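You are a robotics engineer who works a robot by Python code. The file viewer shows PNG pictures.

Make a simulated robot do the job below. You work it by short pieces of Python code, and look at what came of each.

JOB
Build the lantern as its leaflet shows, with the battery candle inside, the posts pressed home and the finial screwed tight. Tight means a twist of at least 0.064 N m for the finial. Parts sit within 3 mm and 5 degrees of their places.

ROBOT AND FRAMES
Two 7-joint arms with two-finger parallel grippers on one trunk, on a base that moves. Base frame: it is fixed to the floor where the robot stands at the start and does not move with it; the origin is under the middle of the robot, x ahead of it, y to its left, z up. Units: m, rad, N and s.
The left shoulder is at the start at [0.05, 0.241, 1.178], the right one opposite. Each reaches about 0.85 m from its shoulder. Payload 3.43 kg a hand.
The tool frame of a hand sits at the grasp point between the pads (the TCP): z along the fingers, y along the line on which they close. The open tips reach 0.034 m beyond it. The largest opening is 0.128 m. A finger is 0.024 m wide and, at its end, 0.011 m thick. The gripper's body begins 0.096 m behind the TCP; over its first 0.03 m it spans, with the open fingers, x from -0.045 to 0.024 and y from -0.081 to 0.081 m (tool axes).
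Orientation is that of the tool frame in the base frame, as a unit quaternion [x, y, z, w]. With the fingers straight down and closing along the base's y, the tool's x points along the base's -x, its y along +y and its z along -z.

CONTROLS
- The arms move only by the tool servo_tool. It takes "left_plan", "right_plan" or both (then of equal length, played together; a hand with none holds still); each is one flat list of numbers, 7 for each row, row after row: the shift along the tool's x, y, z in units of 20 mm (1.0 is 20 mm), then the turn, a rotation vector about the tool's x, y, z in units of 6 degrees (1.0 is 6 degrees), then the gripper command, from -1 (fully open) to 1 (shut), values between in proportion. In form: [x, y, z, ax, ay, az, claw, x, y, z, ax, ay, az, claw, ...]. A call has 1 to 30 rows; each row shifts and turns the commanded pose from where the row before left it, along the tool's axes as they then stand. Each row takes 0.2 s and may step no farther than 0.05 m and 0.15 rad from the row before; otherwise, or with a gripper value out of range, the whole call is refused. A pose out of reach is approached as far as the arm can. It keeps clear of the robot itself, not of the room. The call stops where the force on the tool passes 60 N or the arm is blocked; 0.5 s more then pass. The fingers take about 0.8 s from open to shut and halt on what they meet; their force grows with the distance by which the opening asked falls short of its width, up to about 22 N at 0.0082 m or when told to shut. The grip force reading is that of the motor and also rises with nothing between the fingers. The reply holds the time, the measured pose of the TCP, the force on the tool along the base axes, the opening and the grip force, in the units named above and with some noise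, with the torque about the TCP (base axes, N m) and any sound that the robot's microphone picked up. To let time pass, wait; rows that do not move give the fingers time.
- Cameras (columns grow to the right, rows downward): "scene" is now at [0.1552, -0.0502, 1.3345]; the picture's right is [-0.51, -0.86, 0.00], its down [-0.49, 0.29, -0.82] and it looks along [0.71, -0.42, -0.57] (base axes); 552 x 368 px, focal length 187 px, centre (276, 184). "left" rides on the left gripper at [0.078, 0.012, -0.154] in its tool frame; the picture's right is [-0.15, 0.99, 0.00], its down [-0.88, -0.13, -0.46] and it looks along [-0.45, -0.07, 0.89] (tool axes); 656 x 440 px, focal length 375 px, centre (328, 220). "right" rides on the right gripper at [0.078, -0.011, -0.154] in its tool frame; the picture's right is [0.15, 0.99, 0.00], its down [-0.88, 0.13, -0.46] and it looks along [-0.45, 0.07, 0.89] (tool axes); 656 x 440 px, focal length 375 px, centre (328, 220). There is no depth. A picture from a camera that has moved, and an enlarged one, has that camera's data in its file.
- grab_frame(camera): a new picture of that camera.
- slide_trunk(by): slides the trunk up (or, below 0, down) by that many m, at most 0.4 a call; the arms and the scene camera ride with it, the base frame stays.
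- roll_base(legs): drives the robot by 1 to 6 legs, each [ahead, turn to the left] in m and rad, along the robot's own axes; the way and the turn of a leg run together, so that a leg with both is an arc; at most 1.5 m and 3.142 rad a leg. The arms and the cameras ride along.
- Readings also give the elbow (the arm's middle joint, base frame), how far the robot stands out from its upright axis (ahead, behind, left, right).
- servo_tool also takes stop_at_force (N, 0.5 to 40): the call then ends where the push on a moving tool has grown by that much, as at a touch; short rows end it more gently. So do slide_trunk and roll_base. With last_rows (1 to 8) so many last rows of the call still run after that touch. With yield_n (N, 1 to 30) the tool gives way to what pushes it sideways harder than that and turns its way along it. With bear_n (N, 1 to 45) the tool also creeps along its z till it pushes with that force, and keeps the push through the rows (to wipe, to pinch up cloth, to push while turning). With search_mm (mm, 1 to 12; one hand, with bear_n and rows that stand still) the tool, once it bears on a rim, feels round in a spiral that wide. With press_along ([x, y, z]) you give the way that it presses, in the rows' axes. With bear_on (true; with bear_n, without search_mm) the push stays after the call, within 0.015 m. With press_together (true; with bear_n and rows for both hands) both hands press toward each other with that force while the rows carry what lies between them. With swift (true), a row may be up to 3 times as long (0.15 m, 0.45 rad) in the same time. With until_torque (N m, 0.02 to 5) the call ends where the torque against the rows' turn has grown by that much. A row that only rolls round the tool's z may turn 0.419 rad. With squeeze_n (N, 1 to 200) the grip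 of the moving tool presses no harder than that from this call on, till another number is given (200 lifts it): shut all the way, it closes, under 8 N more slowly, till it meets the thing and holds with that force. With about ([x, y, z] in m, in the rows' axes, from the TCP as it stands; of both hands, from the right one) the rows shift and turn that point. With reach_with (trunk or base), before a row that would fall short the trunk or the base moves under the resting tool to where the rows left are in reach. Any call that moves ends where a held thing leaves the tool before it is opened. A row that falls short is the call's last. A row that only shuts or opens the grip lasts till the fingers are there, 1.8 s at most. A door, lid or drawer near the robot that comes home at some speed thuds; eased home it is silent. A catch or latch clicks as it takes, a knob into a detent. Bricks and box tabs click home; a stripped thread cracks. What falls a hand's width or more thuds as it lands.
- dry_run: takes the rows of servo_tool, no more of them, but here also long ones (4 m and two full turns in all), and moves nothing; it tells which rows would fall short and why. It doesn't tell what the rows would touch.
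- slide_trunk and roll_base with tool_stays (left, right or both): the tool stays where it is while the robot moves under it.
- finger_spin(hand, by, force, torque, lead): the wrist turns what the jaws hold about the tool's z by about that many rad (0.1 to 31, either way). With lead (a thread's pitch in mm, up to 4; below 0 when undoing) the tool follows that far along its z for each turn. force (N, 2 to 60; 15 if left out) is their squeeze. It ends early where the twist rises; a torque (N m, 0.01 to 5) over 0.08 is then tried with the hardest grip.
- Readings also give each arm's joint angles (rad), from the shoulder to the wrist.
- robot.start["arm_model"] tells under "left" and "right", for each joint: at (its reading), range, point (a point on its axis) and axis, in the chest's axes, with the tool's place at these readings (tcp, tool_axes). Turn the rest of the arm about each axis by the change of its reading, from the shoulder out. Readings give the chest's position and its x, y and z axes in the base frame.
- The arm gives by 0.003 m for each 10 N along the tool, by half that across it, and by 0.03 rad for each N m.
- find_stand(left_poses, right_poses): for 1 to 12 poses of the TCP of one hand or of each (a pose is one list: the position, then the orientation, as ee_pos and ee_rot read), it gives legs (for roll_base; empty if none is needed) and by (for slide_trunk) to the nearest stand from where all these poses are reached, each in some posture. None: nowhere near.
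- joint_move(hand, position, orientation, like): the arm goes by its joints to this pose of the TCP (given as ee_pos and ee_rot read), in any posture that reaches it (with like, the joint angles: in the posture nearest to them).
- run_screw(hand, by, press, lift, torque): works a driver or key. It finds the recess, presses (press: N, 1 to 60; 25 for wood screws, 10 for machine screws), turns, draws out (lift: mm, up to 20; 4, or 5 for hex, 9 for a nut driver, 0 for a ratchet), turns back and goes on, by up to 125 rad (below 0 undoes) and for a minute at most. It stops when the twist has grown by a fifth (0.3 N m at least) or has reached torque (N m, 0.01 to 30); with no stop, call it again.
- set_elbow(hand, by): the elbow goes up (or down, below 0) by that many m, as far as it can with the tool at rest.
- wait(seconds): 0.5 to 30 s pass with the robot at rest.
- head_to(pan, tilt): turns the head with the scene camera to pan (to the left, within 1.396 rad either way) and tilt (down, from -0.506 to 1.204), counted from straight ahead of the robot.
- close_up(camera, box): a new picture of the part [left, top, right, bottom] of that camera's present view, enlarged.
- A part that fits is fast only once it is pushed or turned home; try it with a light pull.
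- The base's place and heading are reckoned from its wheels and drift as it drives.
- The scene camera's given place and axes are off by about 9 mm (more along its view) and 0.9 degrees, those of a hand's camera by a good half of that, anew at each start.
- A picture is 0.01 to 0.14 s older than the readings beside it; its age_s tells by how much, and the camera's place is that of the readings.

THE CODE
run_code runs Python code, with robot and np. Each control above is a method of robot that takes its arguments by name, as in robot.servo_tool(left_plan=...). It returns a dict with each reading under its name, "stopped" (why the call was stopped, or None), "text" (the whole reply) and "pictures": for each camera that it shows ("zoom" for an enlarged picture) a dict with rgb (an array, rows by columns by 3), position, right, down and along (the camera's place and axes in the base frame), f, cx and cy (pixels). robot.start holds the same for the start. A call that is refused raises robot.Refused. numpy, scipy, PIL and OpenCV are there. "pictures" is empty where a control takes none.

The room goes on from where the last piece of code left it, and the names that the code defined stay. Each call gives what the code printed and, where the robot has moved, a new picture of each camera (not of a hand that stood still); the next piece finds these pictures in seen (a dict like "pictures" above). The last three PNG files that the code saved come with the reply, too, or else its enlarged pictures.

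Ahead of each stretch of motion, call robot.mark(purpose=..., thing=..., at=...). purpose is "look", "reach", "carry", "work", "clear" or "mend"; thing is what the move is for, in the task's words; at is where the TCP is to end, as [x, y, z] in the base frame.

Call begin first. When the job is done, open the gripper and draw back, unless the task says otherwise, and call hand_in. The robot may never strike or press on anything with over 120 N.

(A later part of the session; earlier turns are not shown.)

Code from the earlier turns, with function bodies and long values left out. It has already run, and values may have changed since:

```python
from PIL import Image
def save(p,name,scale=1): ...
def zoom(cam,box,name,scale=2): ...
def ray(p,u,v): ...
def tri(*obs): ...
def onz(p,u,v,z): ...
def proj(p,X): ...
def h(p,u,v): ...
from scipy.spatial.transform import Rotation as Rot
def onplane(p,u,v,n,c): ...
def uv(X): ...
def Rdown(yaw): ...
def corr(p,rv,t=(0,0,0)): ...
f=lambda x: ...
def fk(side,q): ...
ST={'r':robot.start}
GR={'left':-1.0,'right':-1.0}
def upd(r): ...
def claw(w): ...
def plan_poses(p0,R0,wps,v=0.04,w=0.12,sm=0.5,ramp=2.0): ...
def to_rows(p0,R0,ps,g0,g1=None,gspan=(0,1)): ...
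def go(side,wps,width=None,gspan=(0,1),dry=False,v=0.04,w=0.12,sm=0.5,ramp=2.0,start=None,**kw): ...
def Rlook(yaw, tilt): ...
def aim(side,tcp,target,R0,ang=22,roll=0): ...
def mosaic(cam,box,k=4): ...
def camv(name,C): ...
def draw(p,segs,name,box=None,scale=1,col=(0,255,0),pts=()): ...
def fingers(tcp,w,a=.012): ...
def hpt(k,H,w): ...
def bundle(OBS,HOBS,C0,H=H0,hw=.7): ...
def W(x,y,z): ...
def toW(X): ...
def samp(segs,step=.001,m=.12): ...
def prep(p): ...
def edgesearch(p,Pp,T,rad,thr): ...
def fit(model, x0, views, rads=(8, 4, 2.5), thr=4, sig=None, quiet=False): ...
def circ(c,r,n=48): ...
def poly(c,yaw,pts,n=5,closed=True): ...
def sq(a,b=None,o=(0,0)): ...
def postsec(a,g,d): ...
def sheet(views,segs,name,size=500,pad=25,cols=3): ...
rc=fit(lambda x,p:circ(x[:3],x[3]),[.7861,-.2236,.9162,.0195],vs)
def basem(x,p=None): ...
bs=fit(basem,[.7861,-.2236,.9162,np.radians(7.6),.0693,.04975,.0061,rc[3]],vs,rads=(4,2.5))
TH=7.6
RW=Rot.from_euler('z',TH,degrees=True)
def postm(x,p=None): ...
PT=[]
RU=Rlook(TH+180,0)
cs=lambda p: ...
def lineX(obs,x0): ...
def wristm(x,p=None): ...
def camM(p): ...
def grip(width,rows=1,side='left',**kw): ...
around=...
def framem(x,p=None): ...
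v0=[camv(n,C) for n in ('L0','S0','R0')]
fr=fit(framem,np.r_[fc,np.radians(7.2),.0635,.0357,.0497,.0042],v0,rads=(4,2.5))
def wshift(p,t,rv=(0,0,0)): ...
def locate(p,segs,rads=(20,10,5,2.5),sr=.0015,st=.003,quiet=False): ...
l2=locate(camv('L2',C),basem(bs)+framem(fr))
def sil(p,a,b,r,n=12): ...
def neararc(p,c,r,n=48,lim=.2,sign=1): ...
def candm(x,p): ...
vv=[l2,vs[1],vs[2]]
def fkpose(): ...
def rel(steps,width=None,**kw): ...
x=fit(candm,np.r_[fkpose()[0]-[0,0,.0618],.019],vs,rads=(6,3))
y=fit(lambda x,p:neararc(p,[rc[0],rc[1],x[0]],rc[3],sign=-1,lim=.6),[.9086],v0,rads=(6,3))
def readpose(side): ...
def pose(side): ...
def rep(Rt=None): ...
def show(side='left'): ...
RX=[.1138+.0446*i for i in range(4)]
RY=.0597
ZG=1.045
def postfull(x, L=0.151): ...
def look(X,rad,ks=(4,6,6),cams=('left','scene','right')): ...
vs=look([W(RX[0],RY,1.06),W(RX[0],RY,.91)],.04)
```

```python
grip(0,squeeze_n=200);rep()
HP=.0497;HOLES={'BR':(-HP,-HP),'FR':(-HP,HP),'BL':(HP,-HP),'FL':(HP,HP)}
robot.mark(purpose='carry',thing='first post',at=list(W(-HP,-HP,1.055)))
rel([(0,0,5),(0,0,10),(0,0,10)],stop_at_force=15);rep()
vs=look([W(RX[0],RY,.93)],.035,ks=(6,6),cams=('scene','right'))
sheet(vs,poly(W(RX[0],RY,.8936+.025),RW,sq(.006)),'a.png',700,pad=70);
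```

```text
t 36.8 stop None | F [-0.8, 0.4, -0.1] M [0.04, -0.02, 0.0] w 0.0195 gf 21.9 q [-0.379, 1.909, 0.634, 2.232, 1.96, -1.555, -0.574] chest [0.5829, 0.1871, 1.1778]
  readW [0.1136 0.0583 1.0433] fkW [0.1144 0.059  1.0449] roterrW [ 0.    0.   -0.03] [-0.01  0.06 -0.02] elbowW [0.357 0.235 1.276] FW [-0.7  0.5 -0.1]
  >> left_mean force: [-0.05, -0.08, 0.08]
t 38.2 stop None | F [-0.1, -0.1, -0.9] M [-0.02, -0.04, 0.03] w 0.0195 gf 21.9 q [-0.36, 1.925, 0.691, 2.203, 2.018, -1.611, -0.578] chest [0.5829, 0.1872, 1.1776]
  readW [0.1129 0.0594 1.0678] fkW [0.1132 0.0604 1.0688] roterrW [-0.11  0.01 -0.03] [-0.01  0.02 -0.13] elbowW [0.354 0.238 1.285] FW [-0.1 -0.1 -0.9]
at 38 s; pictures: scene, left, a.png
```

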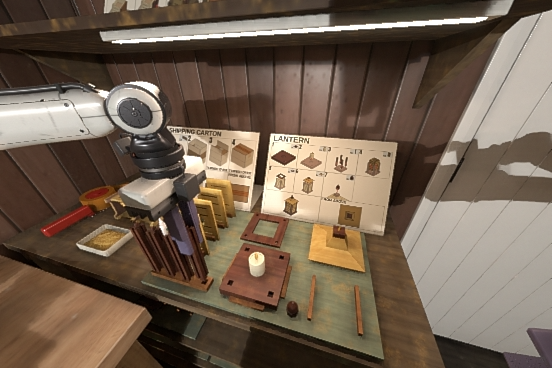

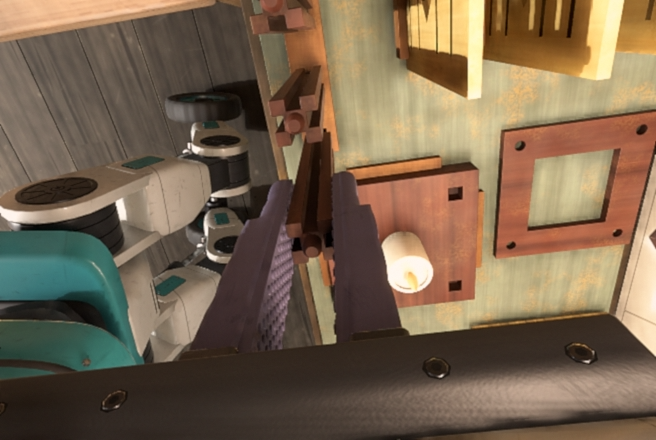

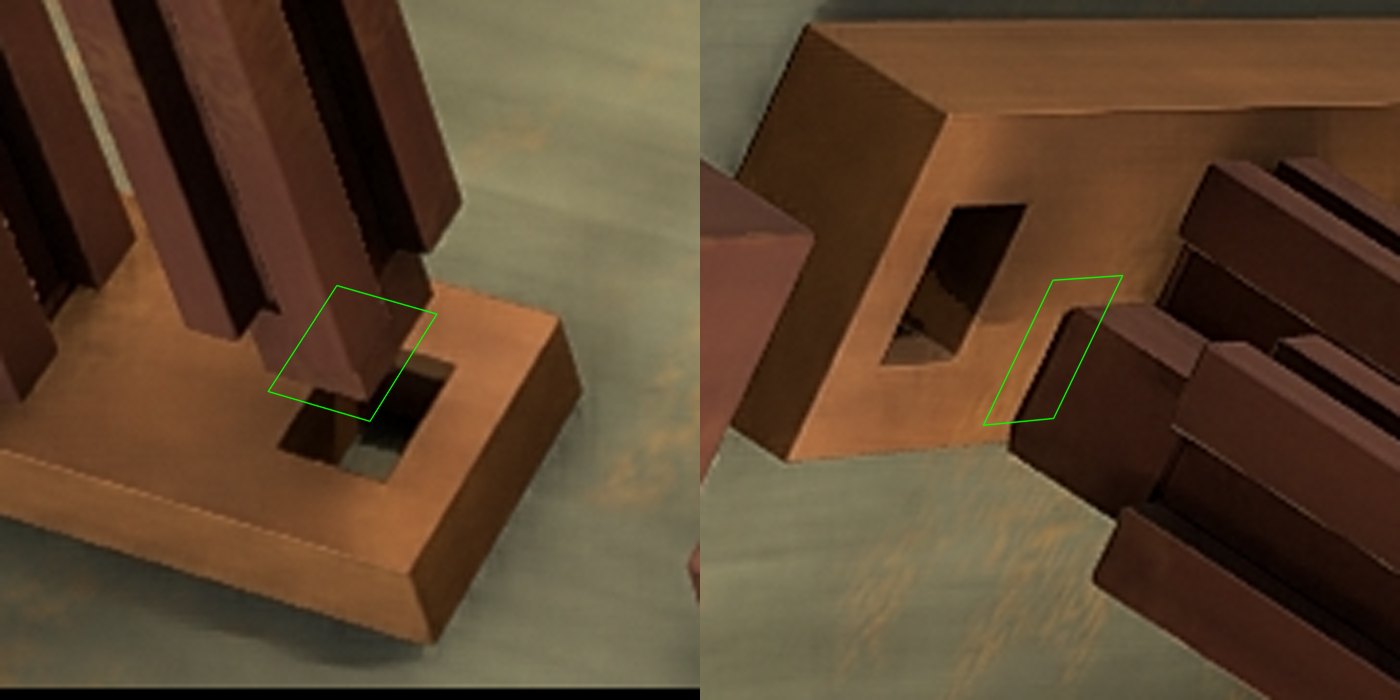

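```python
go('left',[(W(RX[0]-.008,RY-.012,1.083),RU),(W(.04,-.052,1.083),RU),(W(-HP+.008,-HP,1.081),RU),(W(-HP,-HP,1.072),RU)],v=.035,sm=.5);rep()
def facevis(p,c,n): return (p['position']-c)@n>0.02*np.linalg.norm(p['position']-c)
PA,PG,PD,PL=.0098,.0034,.0047,.151
def postbody(x,p,z0=.004,z1=.095,top=False,ref=None,L=None):
    # x: centre of the shoulder (W coords), rotvec in W
    L=PL if L is None else L
    c=W(*x[:3]);R=RW*Rot.from_rotvec(x[3:6]);S=[];c0=W(*(x[:3] if ref is None else ref))
    d=RW.inv().apply(p['position']-c0)
    for k in range(4):
        Rk=Rot.from_euler('z',k*np.pi/2);dk=Rk.inv().apply(d);f=lambda v:c+(R*Rk).apply(v)
        if dk[0]>PA+.012:
            for y in (-PA,-PG,PG,PA):
                if y==PA and dk[1]>PA+.012: continue
                S.append((f([PA,y,z0]),f([PA,y,z1]),10))
            if z0<.01: S+=[(f([PA,PG,0]),f([PA,PA,0]),3),(f([PA,-PA,0]),f([PA,-PG,0]),3)]
    if top and p['cam']=='left': S+=poly(c+R.apply([0,0,L]),R,postsec(PA,PG,PD),2)
    return S
def basevis(p=None): return basem(bs)[:4]+basem(bs)[52:]
def views(X,rad=.03,lk=4,ref=None):
    X=list(X)+[W(a,b,.9166) for a in (-.06,.06) for b in (-.06,.06)]
    ref=basevis()+framem(fr) if ref is None else ref
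    l=around('left',X+[W(.03,-.16,.904)],rad,lk);s=around('scene',X+[W(.03,-.2,.904)],rad,6);r_=around('right',X+[W(.03,-.2,.904)],rad,6)
    return [locate(l,ref),locate(s,ref,rads=(4,2.5),sr=.0005,st=.0005),locate(r_,ref,rads=(5,2.5),sr=.0005,st=.0005)]
def fitpost(vs,x0=None,freeL=False):
    p,R=pose('left')
    x0=np.r_[toW(p)+[0,0,.013-PL],0,0,0] if x0 is None else x0
    x=fit(lambda x,p:postbody(x,p,top=True,ref=x0[:3],L=x[6]),np.r_[x0[:6],PL],vs,rads=(8,5,3,2),sig=[.003,.003,.003,.02,.02,.01,.002 if freeL else .0001])
    print('post shoulder mm',(x[:3]*1e3).round(2),'rot deg',np.degrees(x[3:6]).round(2),'L',x[6].round(4))
    a=sheet(vs,lambda p:postbody(x,p,top=True,L=x[6]),None,600)
    hl=min(HOLES.values(),key=lambda h_:np.hypot(*(x[:2]-h_)))
    b=sheet(vs,lambda p:postbody(x,p,z1=.02)+[(a_,b_,(255,0,0)) for a_,b_,_ in poly(W(*hl,.9166),RW,sq(bs[6]))],None,600)
    Image.fromarray(np.concatenate([a,b])).save('a.png');return x
vs=views([pose('left')[0]+[0,0,.013]]);x=fitpost(vs,freeL=True)
```

```text
t 40.4 stop None | F [0.1, 0.2, 0.9] M [0.01, 0.02, -0.02] w 0.0195 gf 22.4 q [-0.862, 2.552, 1.016, 1.688, 2.133, -1.415, -0.511] chest [0.5823, 0.1865, 1.1777]
  readW [-0.0507 -0.0528  1.072 ] fkW [-0.0504 -0.0513  1.0715] roterrW [ 0.    0.   -0.03] [ 0.01  0.02 -0.04] elbowW [0.201 0.107 1.344] FW [0.1 0.2 0.9]
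locate left dW mm [ 3.64 -0.18  0.13] rot deg [ 0.19 -0.02 -0.06] n 176 med 0.51
locate scene dW mm [-0.08  0.18  0.19] rot deg [-0.04  0.01 -0.  ] n 269 med 0.16
locate right dW mm [ 0.74 -0.16  0.48] rot deg [-0.02  0.07 -0.  ] n 260 med 0.17
fit [(60, 86, 0.5), (72, 82, 0.42), (73, 82, 0.43)]
post shoulder mm [-48.28 -50.2  932.71] rot deg [ 0.63  0.4  -0.66] L 0.1571
at 40 s; pictures: scene, left, a.png
```

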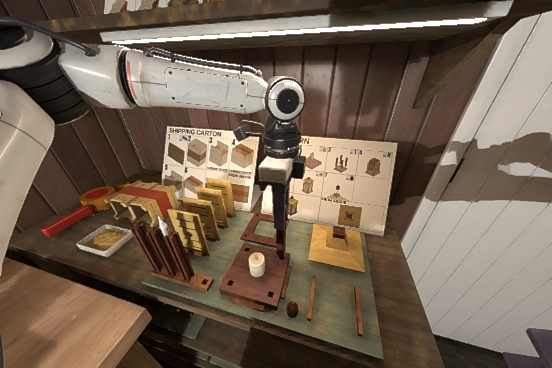

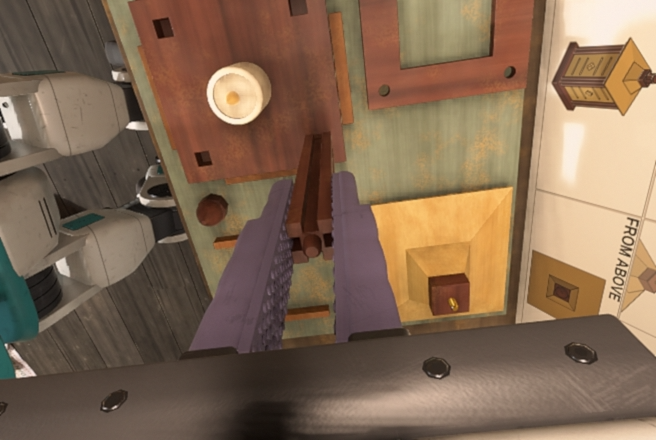

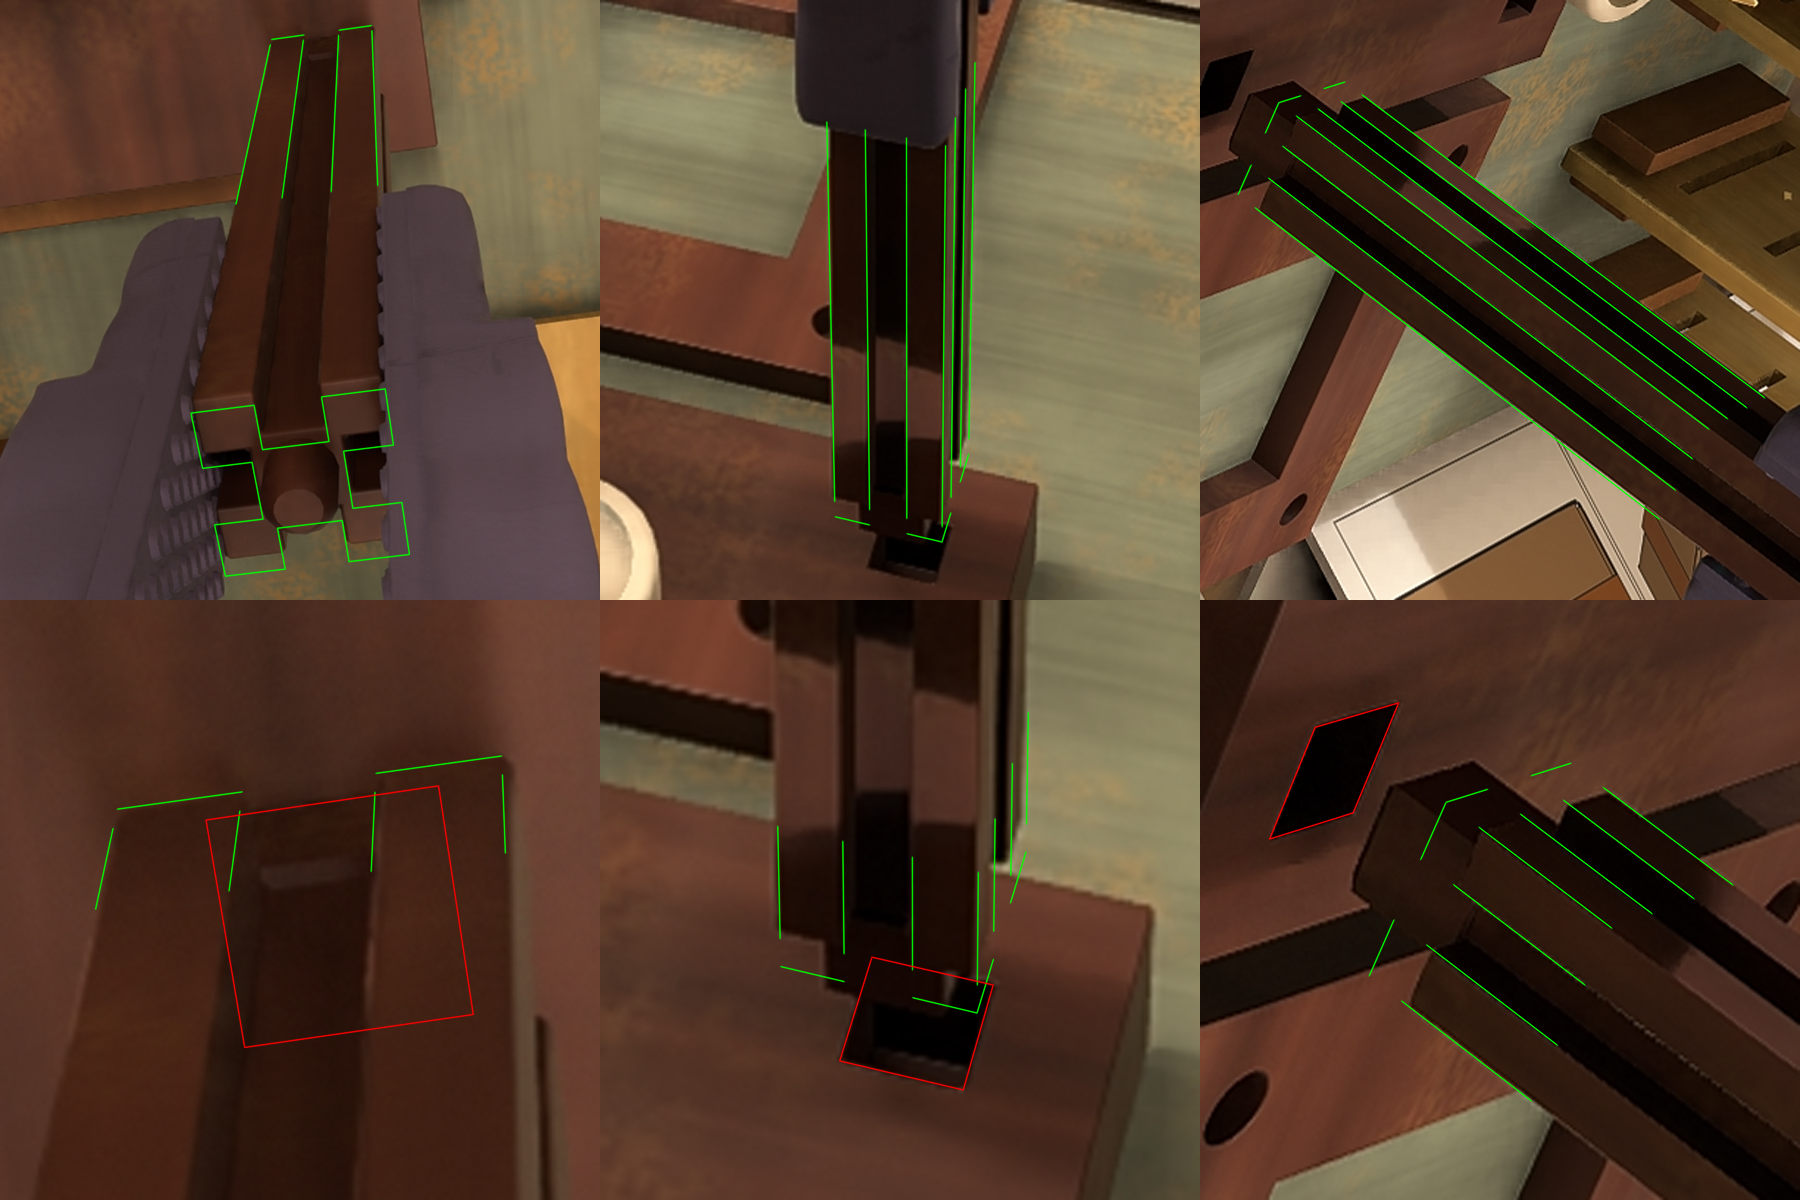

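```python
PL=.147
x=fitpost(vs,freeL=True)
draw(vs[0],[s[:2] for s in basevis()+framem(fr)]+fingers(pose('left'),ST['r']['left_gripper_width']+.0014,.0114),'b.png')
p,R=pose('left');print('cam in fk tool',R.inv().apply(vs[0]['position']-p))
x2=fit(lambda x_,p:postbody(x_,p,ref=x[:3]),x[:6],vs[1:],rads=(3,2));print(x2[:3]*1e3,np.degrees(x2[3:]))
```

```text
fit [(56, 86, 0.48), (80, 82, 0.4), (80, 82, 0.48)]
post shoulder mm [-47.91 -50.36 937.36] rot deg [ 0.56  0.11 -0.52] L 0.1519
cam in fk tool [ 0.0801  0.0192 -0.1513]
fit [(81, 82, 0.29), (80, 82, 0.1)]
[-47.6517 -50.7405 937.1707] [-0.0684 -0.2575 -0.1974]
at 40 s; pictures: a.png, b.png
```

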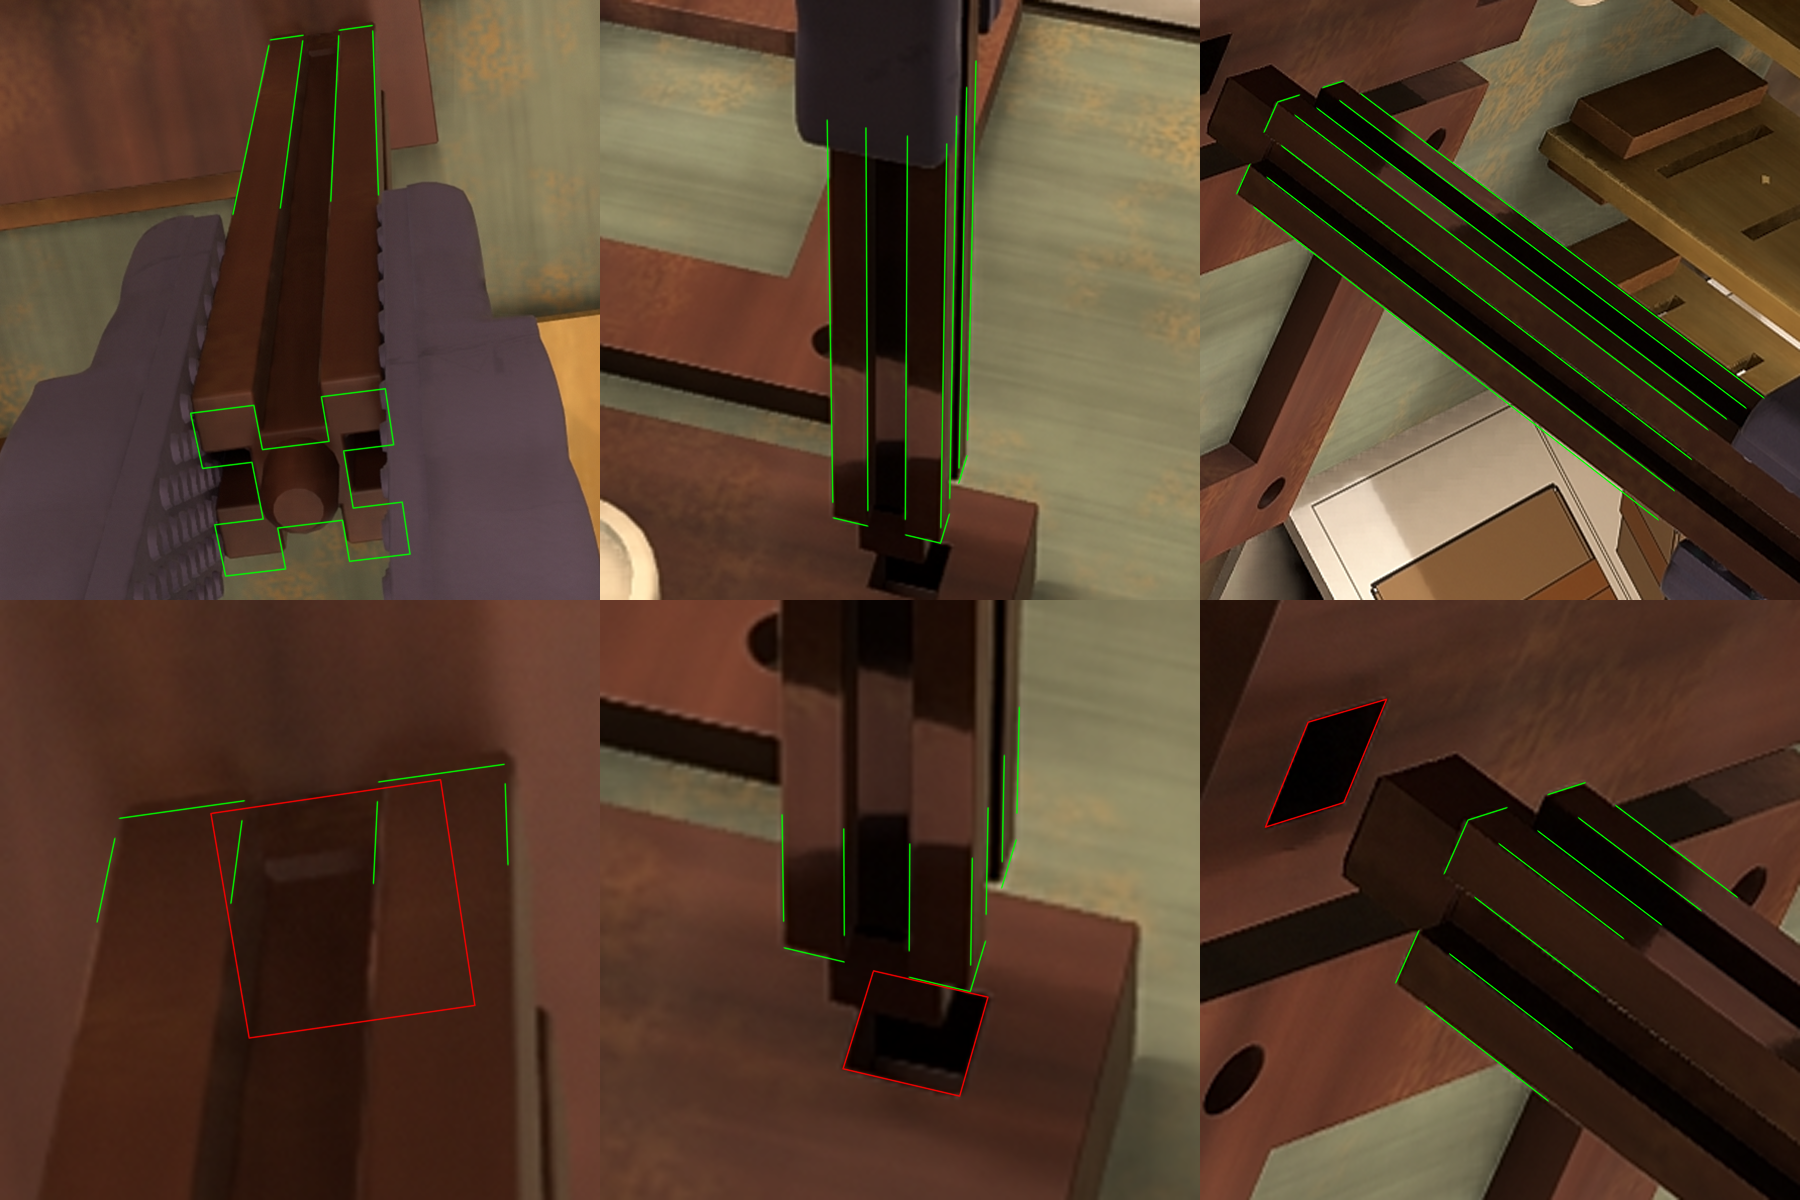

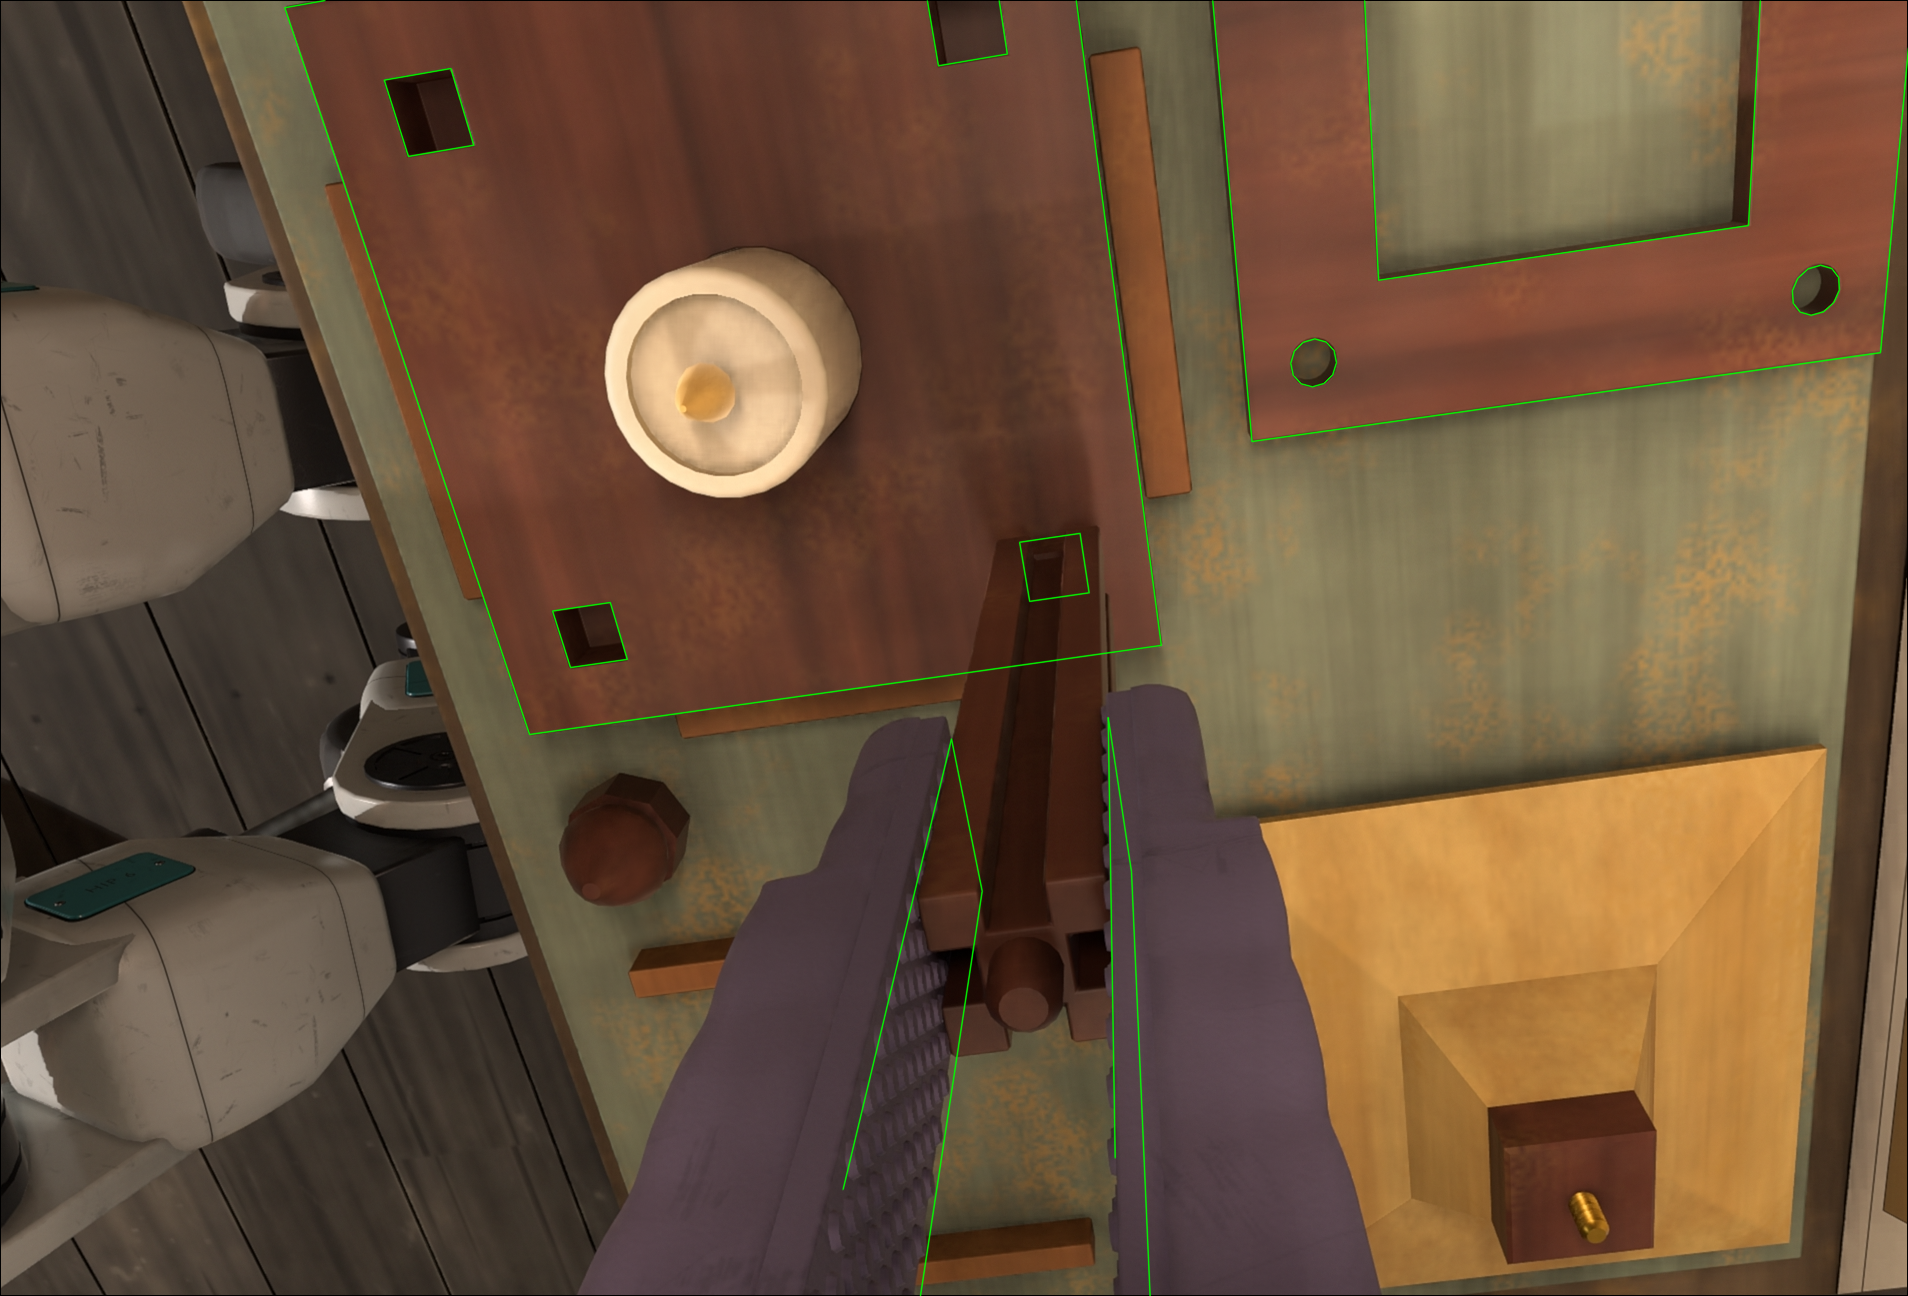

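```python
VP1=vs
def sviews(X,rad=.03,ref=None,base=True):
    X=list(X)+([W(a,b,.9166) for a in (-.06,.06) for b in (-.06,.06)]+[W(.03,-.2,.904)] if base else [])
    ref=basevis()+framem(fr) if ref is None else ref
    return [locate(around(c,X,rad,6),ref,rads=(6,3,2),sr=.0005,st=.0005,quiet=True) for c in ('scene','right')]
def fitpost(vs,x0=None):
    p,R=pose('left')
    x0=np.r_[toW(p)+[0,0,.013-PL],0,0,0] if x0 is None else np.array(x0[:6])
    best=None
    for dx in (-.002,0,.002):
        for dy in (-.002,0,.002):
            x=fit(lambda x,p:postbody(x,p,ref=x0[:3]),x0+[dx,dy,0,0,0,0],vs,rads=(5,3,2),sig=[.005,.005,.005,.02,.02,.02],quiet=True)
            sc=score(lambda p:postbody(x,p,ref=x0[:3]),vs)
            if best is None or sc>best[0]: best=(sc,x)
    x=best[1]
    print('post shoulder mm',(x[:3]*1e3).round(2),'rot deg',np.degrees(x[3:6]).round(2),'score',round(best[0],2))
    hl=min(HOLES.values(),key=lambda h_:np.hypot(*(x[:2]-h_)))
    a=sheet(vs,lambda p:postbody(x,p),None,450)
    b=sheet([bright(p) for p in vs],lambda p:postbody(x,p,z1=.02)+[(a_,b_,(255,0,0)) for a_,b_,_ in poly(W(*hl,.9166),RW,sq(bs[6]))],None,450)
    Image.fromarray(np.concatenate([a,b],1)).save('a.png');return x
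def bright(p,g=.65):
    q=dict(p);q['rgb']=(255*(p['rgb']/255.)**g).astype(np.uint8);return q
def score(m,vs):
    s=[]
    for p in vs:
        Pp,T=samp(m(p));e=edgesearch(p,Pp,T,2.5,4);d=((proj(p,Pp)-e[0])*e[1]).sum(1);s.append(np.where(e[2],np.exp(-d**2/2),0))
    return float(np.concatenate(s).mean())
rel([(-1.4,.7,-1.5),(-.7,.35,-2)]);rep()
vs=sviews([pose('left')[0]]);x=fitpost(vs,[-HP,-HP,.9337,0,0,0])
```

```text
t 41.2 stop None | F [0.0, -0.4, -1.0] M [0.03, -0.01, 0.03] w 0.0195 gf 21.8 q [-0.866, 2.553, 1.012, 1.695, 2.131, -1.405, -0.504] chest [0.5823, 0.1865, 1.1777]
  readW [-0.0511 -0.0507  1.0682] fkW [-0.0514 -0.0502  1.0677] roterrW [ 0.    0.   -0.03] [0.09 0.06 0.09] elbowW [0.203 0.106 1.343] FW [-0.1 -0.4 -1. ]
post shoulder mm [-50.03 -49.79 933.82] rot deg [-0.17 -0.16 -0.19] score 0.93
at 41 s; pictures: scene, left, a.png
```

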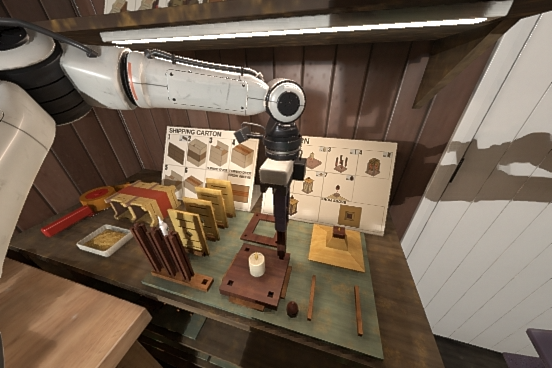

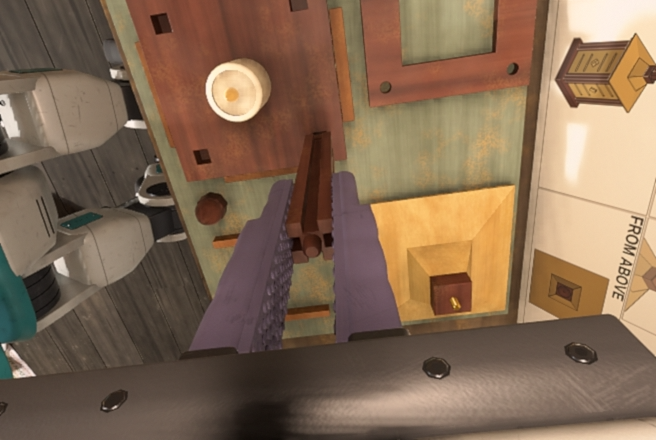

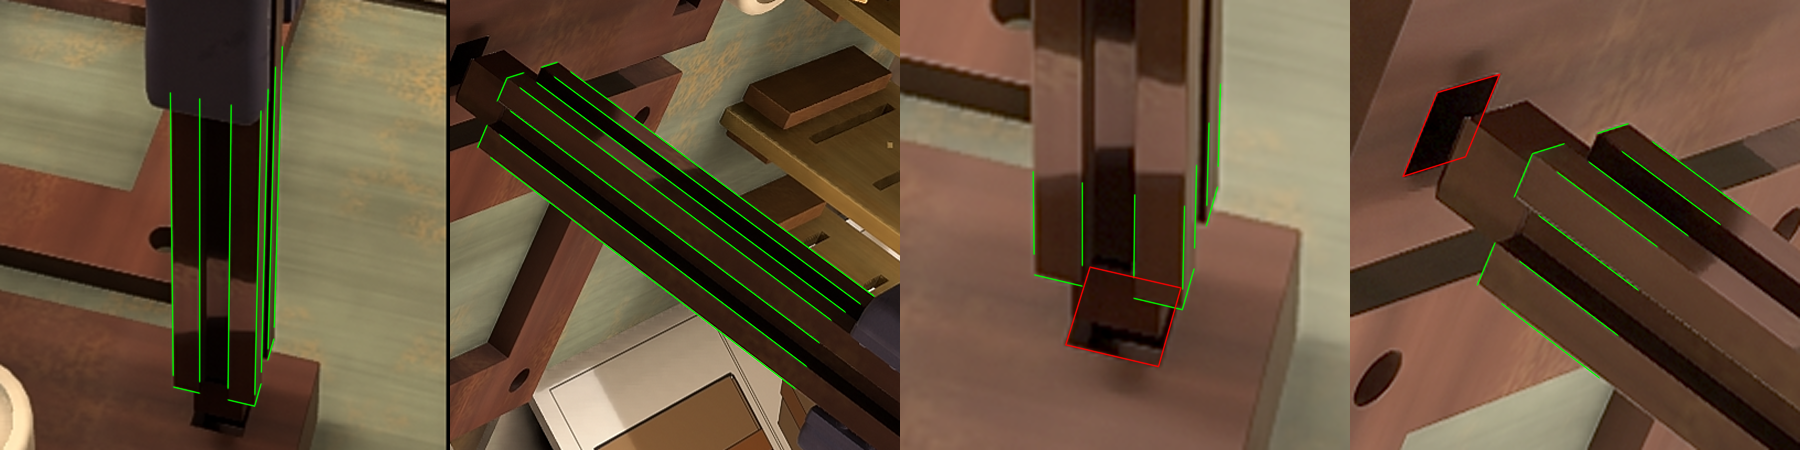

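```python
robot.mark(purpose='work',thing='first post, pressed home',at=list(W(-HP,-HP,1.05)))
rel([(.25,.1,-2)]+[(0,0,-2)]*9,stop_at_force=12);rep()
dz=pose('left')[0][2]-1.0677
vs=sviews([pose('left')[0]]);x=fitpost(vs,[-HP,-HP,.9338+dz,0,0,0])
```

```text
t 43.4 stop None | F [0.0, 0.6, 6.8] M [0.03, -0.08, -0.05] w 0.0195 gf 22.3 q [-0.887, 2.552, 0.995, 1.717, 2.107, -1.367, -0.494] chest [0.5823, 0.1869, 1.1778]
  readW [-0.0514 -0.0498  1.0529] fkW [-0.0514 -0.05    1.0514] roterrW [-0.11  0.01 -0.03] [-0.05 -0.03 -0.09] elbowW [0.201 0.105 1.338] FW [0.1 0.6 6.8]
  >> heard: snap
post shoulder mm [-49.84 -49.42 917.85] rot deg [-0.19 -0.15 -0.16] score 0.94
at 43 s; pictures: scene, left, a.png
```

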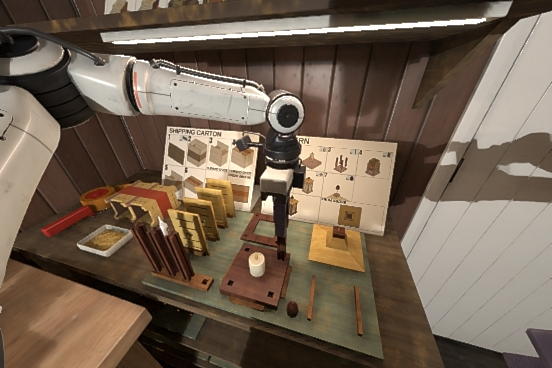

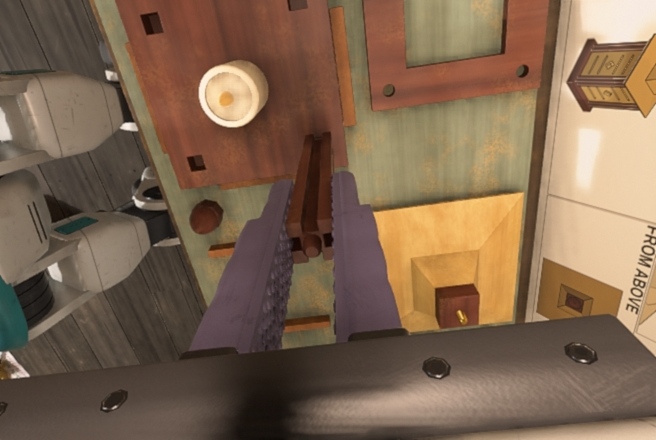

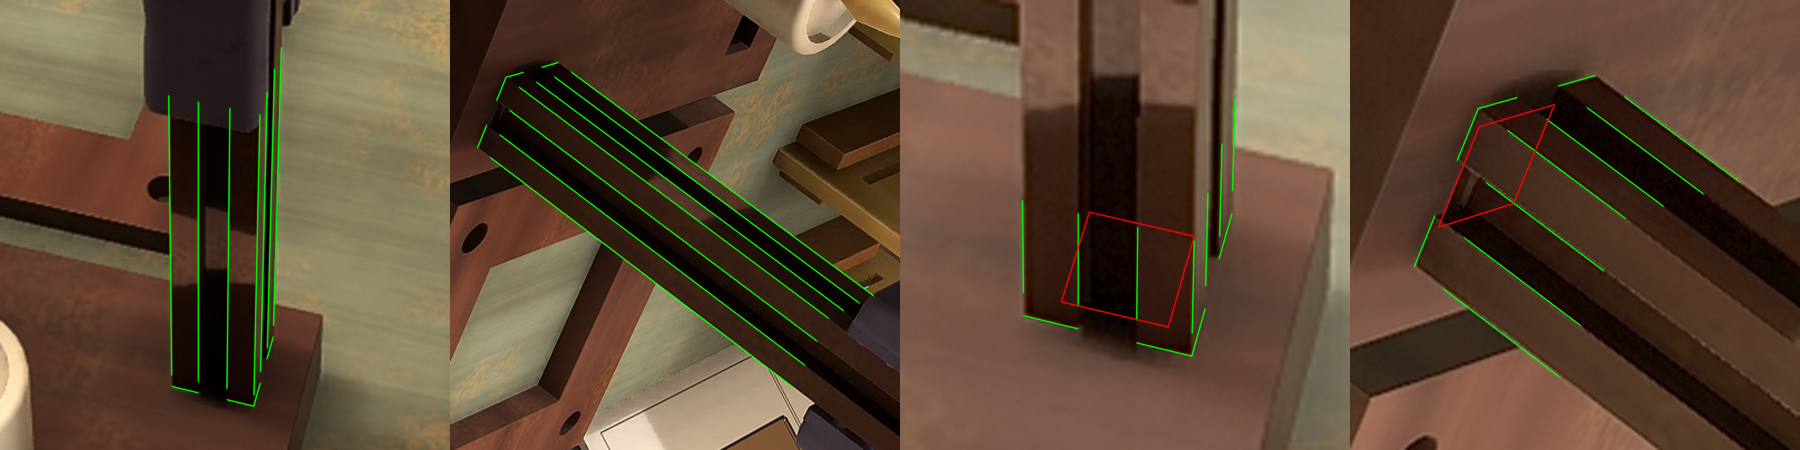

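```python
rel([(0,0,-1.5)]*4+[(0,0,0)]*2,stop_at_force=25);rep()
vs=sviews([pose('left')[0]]);x=fitpost(vs,[-HP,-HP,.917,0,0,0])
```

```text
t 44.8 stop None | F [2.6, 1.3, 17.7] M [0.2, -0.1, -0.02] w 0.0195 gf 21.9 q [-0.888, 2.553, 0.995, 1.714, 2.107, -1.367, -0.494] chest [0.5827, 0.1885, 1.1776]
  readW [-0.0516 -0.0498  1.0529] fkW [-0.0509 -0.0494  1.0517] roterrW [-0.24 -0.1  -0.03] [-0.13 -0.01  0.02] elbowW [0.199 0.105 1.337] FW [ 2.7  0.9 17.7]
  >> left_mean force: [2.71, 0.33, 18.35]
post shoulder mm [-49.78 -49.69 917.23] rot deg [-0.25 -0.28 -0.14] score 0.94
at 45 s; pictures: scene, a.png
```

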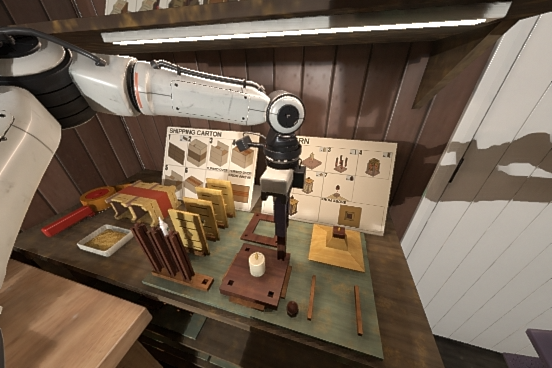

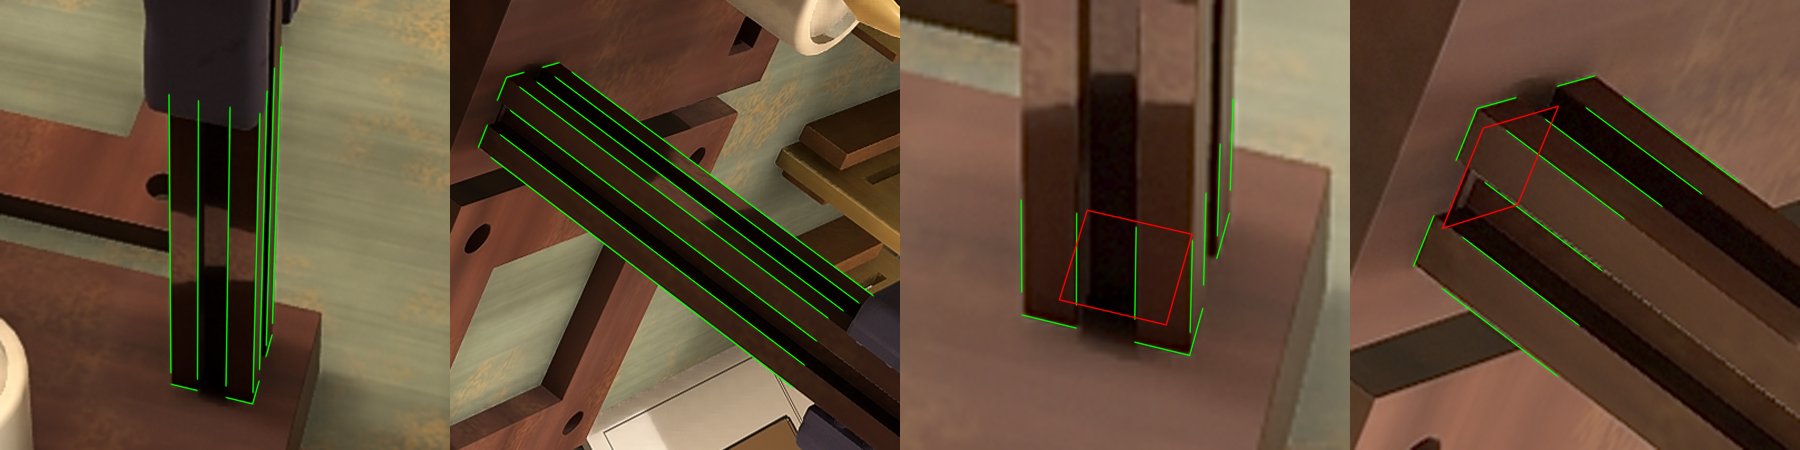

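```python
rel([(0,0,5),(0,0,4),(0,0,2),(0,0,1.5),(0,0,0),(0,0,0),(0,0,0)]);rep()
vs=sviews([pose('left')[0]]);x=fitpost(vs,[-HP,-HP,.918,0,0,0])
def basepose(vs,ref=None):
    v2=[locate(p,framem(fr) if ref is None else ref,rads=(6,3,2),sr=.0005,st=.0005,quiet=True) for p in vs]
    def m(x,p):
        R=RW*Rot.from_rotvec(x[3:]);c=W(*x[:3]);S=poly(c,R,sq(bs[4]),20)
        for h_ in HOLES.values(): S+=poly(c,R,sq(bs[6],o=h_),4)
        return S
    x=fit(m,[0,0,.9166,0,0,0],v2,rads=(6,3,2));print('base',(x[:3]*1e3).round(2),np.degrees(x[3:]).round(2));return x
basepose(vs);
```

```text
t 46.3 stop None | F [-0.1, 1.1, -4.4] M [-0.14, 0.15, 0.02] w 0.0195 gf 21.5 q [-0.88, 2.548, 0.995, 1.719, 2.11, -1.367, -0.494] chest [0.5825, 0.1857, 1.178]
  readW [-0.0511 -0.05    1.0534] fkW [-0.051  -0.0511  1.054 ] roterrW [-0.1   0.24 -0.03] [-0.19  0.23  0.03] elbowW [0.205 0.105 1.337] FW [ 0.   1.1 -4.4]
  >> left_mean force: [0.3, 0.41, -4.2]
post shoulder mm [-49.56 -51.7  917.97] rot deg [-0.2   0.23 -0.08] score 0.89
fit [(130, 144, 0.39), (114, 144, 0.24)]
base [ -0.18  -0.66 917.71] [-0.18  0.26 -0.02]
at 46 s; pictures: scene, a.png
```

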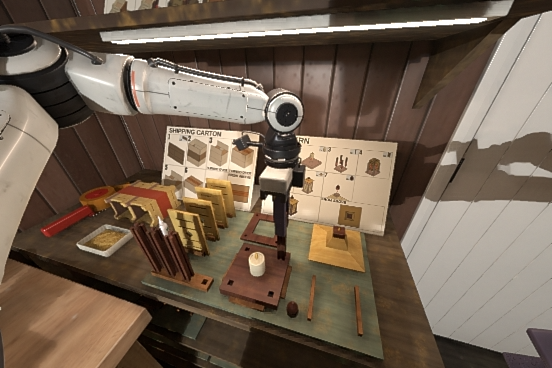

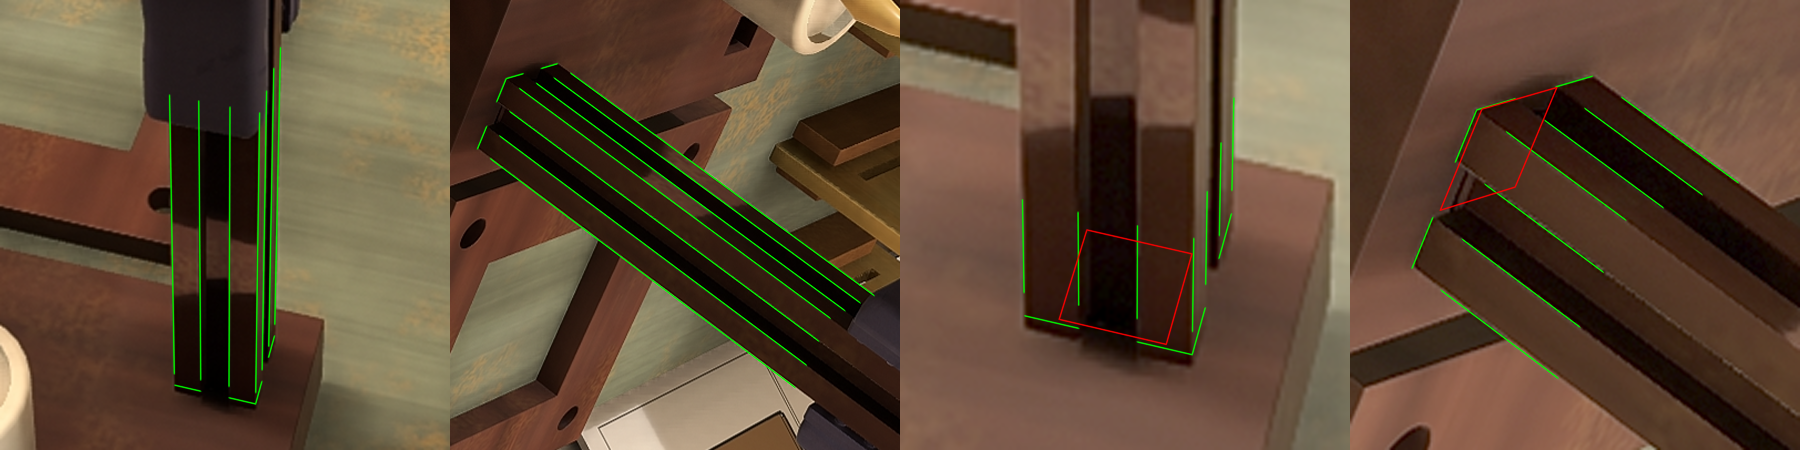

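```python
rel([(0,.3,-2),(0,.3,-1.8)]);rep()
robot.mark(purpose='clear',thing='first post',at=list(W(0,-HP,1.05)))
grip(.045)
robot.mark(purpose='reach',thing='second post',at=list(W(RX[1],RY,ZG)))
go('left',[(W(-.005,-HP,1.053),RU),(W(RX[1]-.06,RY,ZG+.002),RU),(W(RX[1],RY,ZG),RU)],v=.04,sm=.35);rep()
# fixed features of the board, from the first views
def railm(x,p=None): return poly(x[:3],x[3],sq(x[4],x[5]),10)
RAILS=[]
for c,hx,hy,vv in [(W(-.139,.0193,.9057),.004,.0495,v0),(W(-.2395,.0193,.9057),.004,.0495,v0[1:])]:
    x=fit(railm,np.r_[c,np.radians(TH),hx,hy],vv,rads=(6,3,2));RAILS.append(x);print(toW(x[:3]),np.degrees(x[3]),x[4:])
xb=fit(lambda x,p:[(W(-.27,x[0],x[2]),W(.27,x[1],x[2]),60)],[.0943,.0935,.8938],v0[1:],rads=(4,2));print(xb)
STAT=railm(RAILS[0])+railm(RAILS[1])+[(W(-.27,xb[0],xb[2]),W(.27,xb[1],xb[2]),80)]
REF=STAT+framem(fr)
def sviews(X,rad=.03,quiet=True):
    X=list(X)+[W(a,b,.9166) for a in (-.07,.07) for b in (-.06,.08)]+[W(.03,-.2,.904),W(-.22,.06,.9),W(-.22,-.02,.9)]
    return [locate(around(c,X,rad,6),REF,rads=(7,3,2),sr=.0005,st=.0005,quiet=quiet) for c in ('scene','right')]
FREE=dict(HOLES);FREE.pop('BR')
def basepose(vs):
    def m(x,p):
        R=RW*Rot.from_rotvec([0,0,x[3]]);c=W(*x[:3]);S=poly(c,R,sq(bs[4]),24)
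        for h_ in FREE.values(): S+=poly(c,R,sq(bs[6],o=h_),4)
        return S
    x=fit(m,ST.get('B',[0,0,.9166,0]),vs,rads=(5,3,2));print('base',(x[:3]*1e3).round(2),np.degrees(x[3:]).round(2));ST['B']=x;return x
def B(x,y): b=ST['B'];return b[:2]+Rot.from_euler('z',b[3]).apply([x,y,0])[:2]
basepose([locate(p,REF,rads=(3,2),sr=.0005,st=.0005) for p in v0[1:]])
vs=sviews([W(RX[1],RY,1.06),W(-HP,-HP,1.07)],quiet=False);b=basepose(vs)
x=fitpost(vs,[*B(-HP,-HP),.917,0,0,0])
l=around('left',[W(RX[1],RY,1.06)],.04,4)
sheet([l]+vs,postm(np.r_[W(RX[1],RY,1.0581),PT[0][3:]])+fingers(pose('left'),ST['r']['left_gripper_width']+.0014,.0114),'b.png',600);
```

```text
t 47.1 stop None | F [-1.3, -0.8, 0.3] M [-0.05, 0.01, 0.0] w 0.0195 gf 22.1 q [-0.883, 2.552, 0.993, 1.717, 2.11, -1.365, -0.496] chest [0.5822, 0.1858, 1.1781]
  readW [-0.0515 -0.051   1.052 ] fkW [-0.0519 -0.0511  1.0525] roterrW [ 0.12  0.11 -0.03] [-0.1   0.1  -0.11] elbowW [0.202 0.105 1.339] FW [-1.4 -0.6  0.3]
t 47.8 stop None | F [0.8, -0.4, -0.4] M [0.0, 0.0, 0.01] w 0.0447 gf 0.1 q [-0.885, 2.55, 0.991, 1.721, 2.108, -1.363, -0.494] chest [0.5823, 0.1859, 1.178]
t 50.0 stop None | F [-0.1, 0.6, 0.3] M [-0.01, 0.02, 0.0] w 0.0447 gf 0.1 q [-0.457, 1.677, 0.796, 2.21, 1.855, -1.775, -0.667] chest [0.5824, 0.1859, 1.1782]
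  readW [0.1589 0.0611 1.0465] fkW [0.159  0.0605 1.0458] roterrW [ 0.02  0.34 -0.03] [-0.08  0.28 -0.05] elbowW [0.378 0.257 1.213] FW [-0.   0.6  0.3]
fit [(40, 40, 0.3), (40, 40, 0.44), (40, 40, 0.07)]
[-0.1391  0.02    0.9063] 7.547859058527889 [0.0037 0.0495]
fit [(40, 40, 0.11), (26, 40, 0.16)]
[-0.2383  0.02    0.9059] 7.542053466344227 [0.0037 0.0494]
fit [(60, 60, 0.52), (60, 60, 0.47)]
[0.0953 0.0943 0.8956]
locate scene dW mm [0.16 0.36 0.02] rot deg [-0.05 -0.01 -0.06] n 311 med 0.22
locate right dW mm [ 0.05  0.04 -0.01] rot deg [-0.  0. -0.] n 298 med 0.17
fit [(144, 144, 0.11), (144, 144, 0.29)]
base [  0.23  -0.03 916.56] [-0.1]
locate scene dW mm [0.1  0.39 0.18] rot deg [-0.03 -0.01 -0.07] n 282 med 0.19
locate right dW mm [-0.89  1.12  0.61] rot deg [0.06 0.04 0.01] n 273 med 0.24
fit [(141, 144, 0.12), (122, 144, 0.43)]
base [  0.12   0.21 916.51] [-0.23]
post shoulder mm [-49.8  -49.41 917.05] rot deg [-0.13 -0.17 -0.31] score 0.94
at 50 s; pictures: scene, left, a.png, b.png
```

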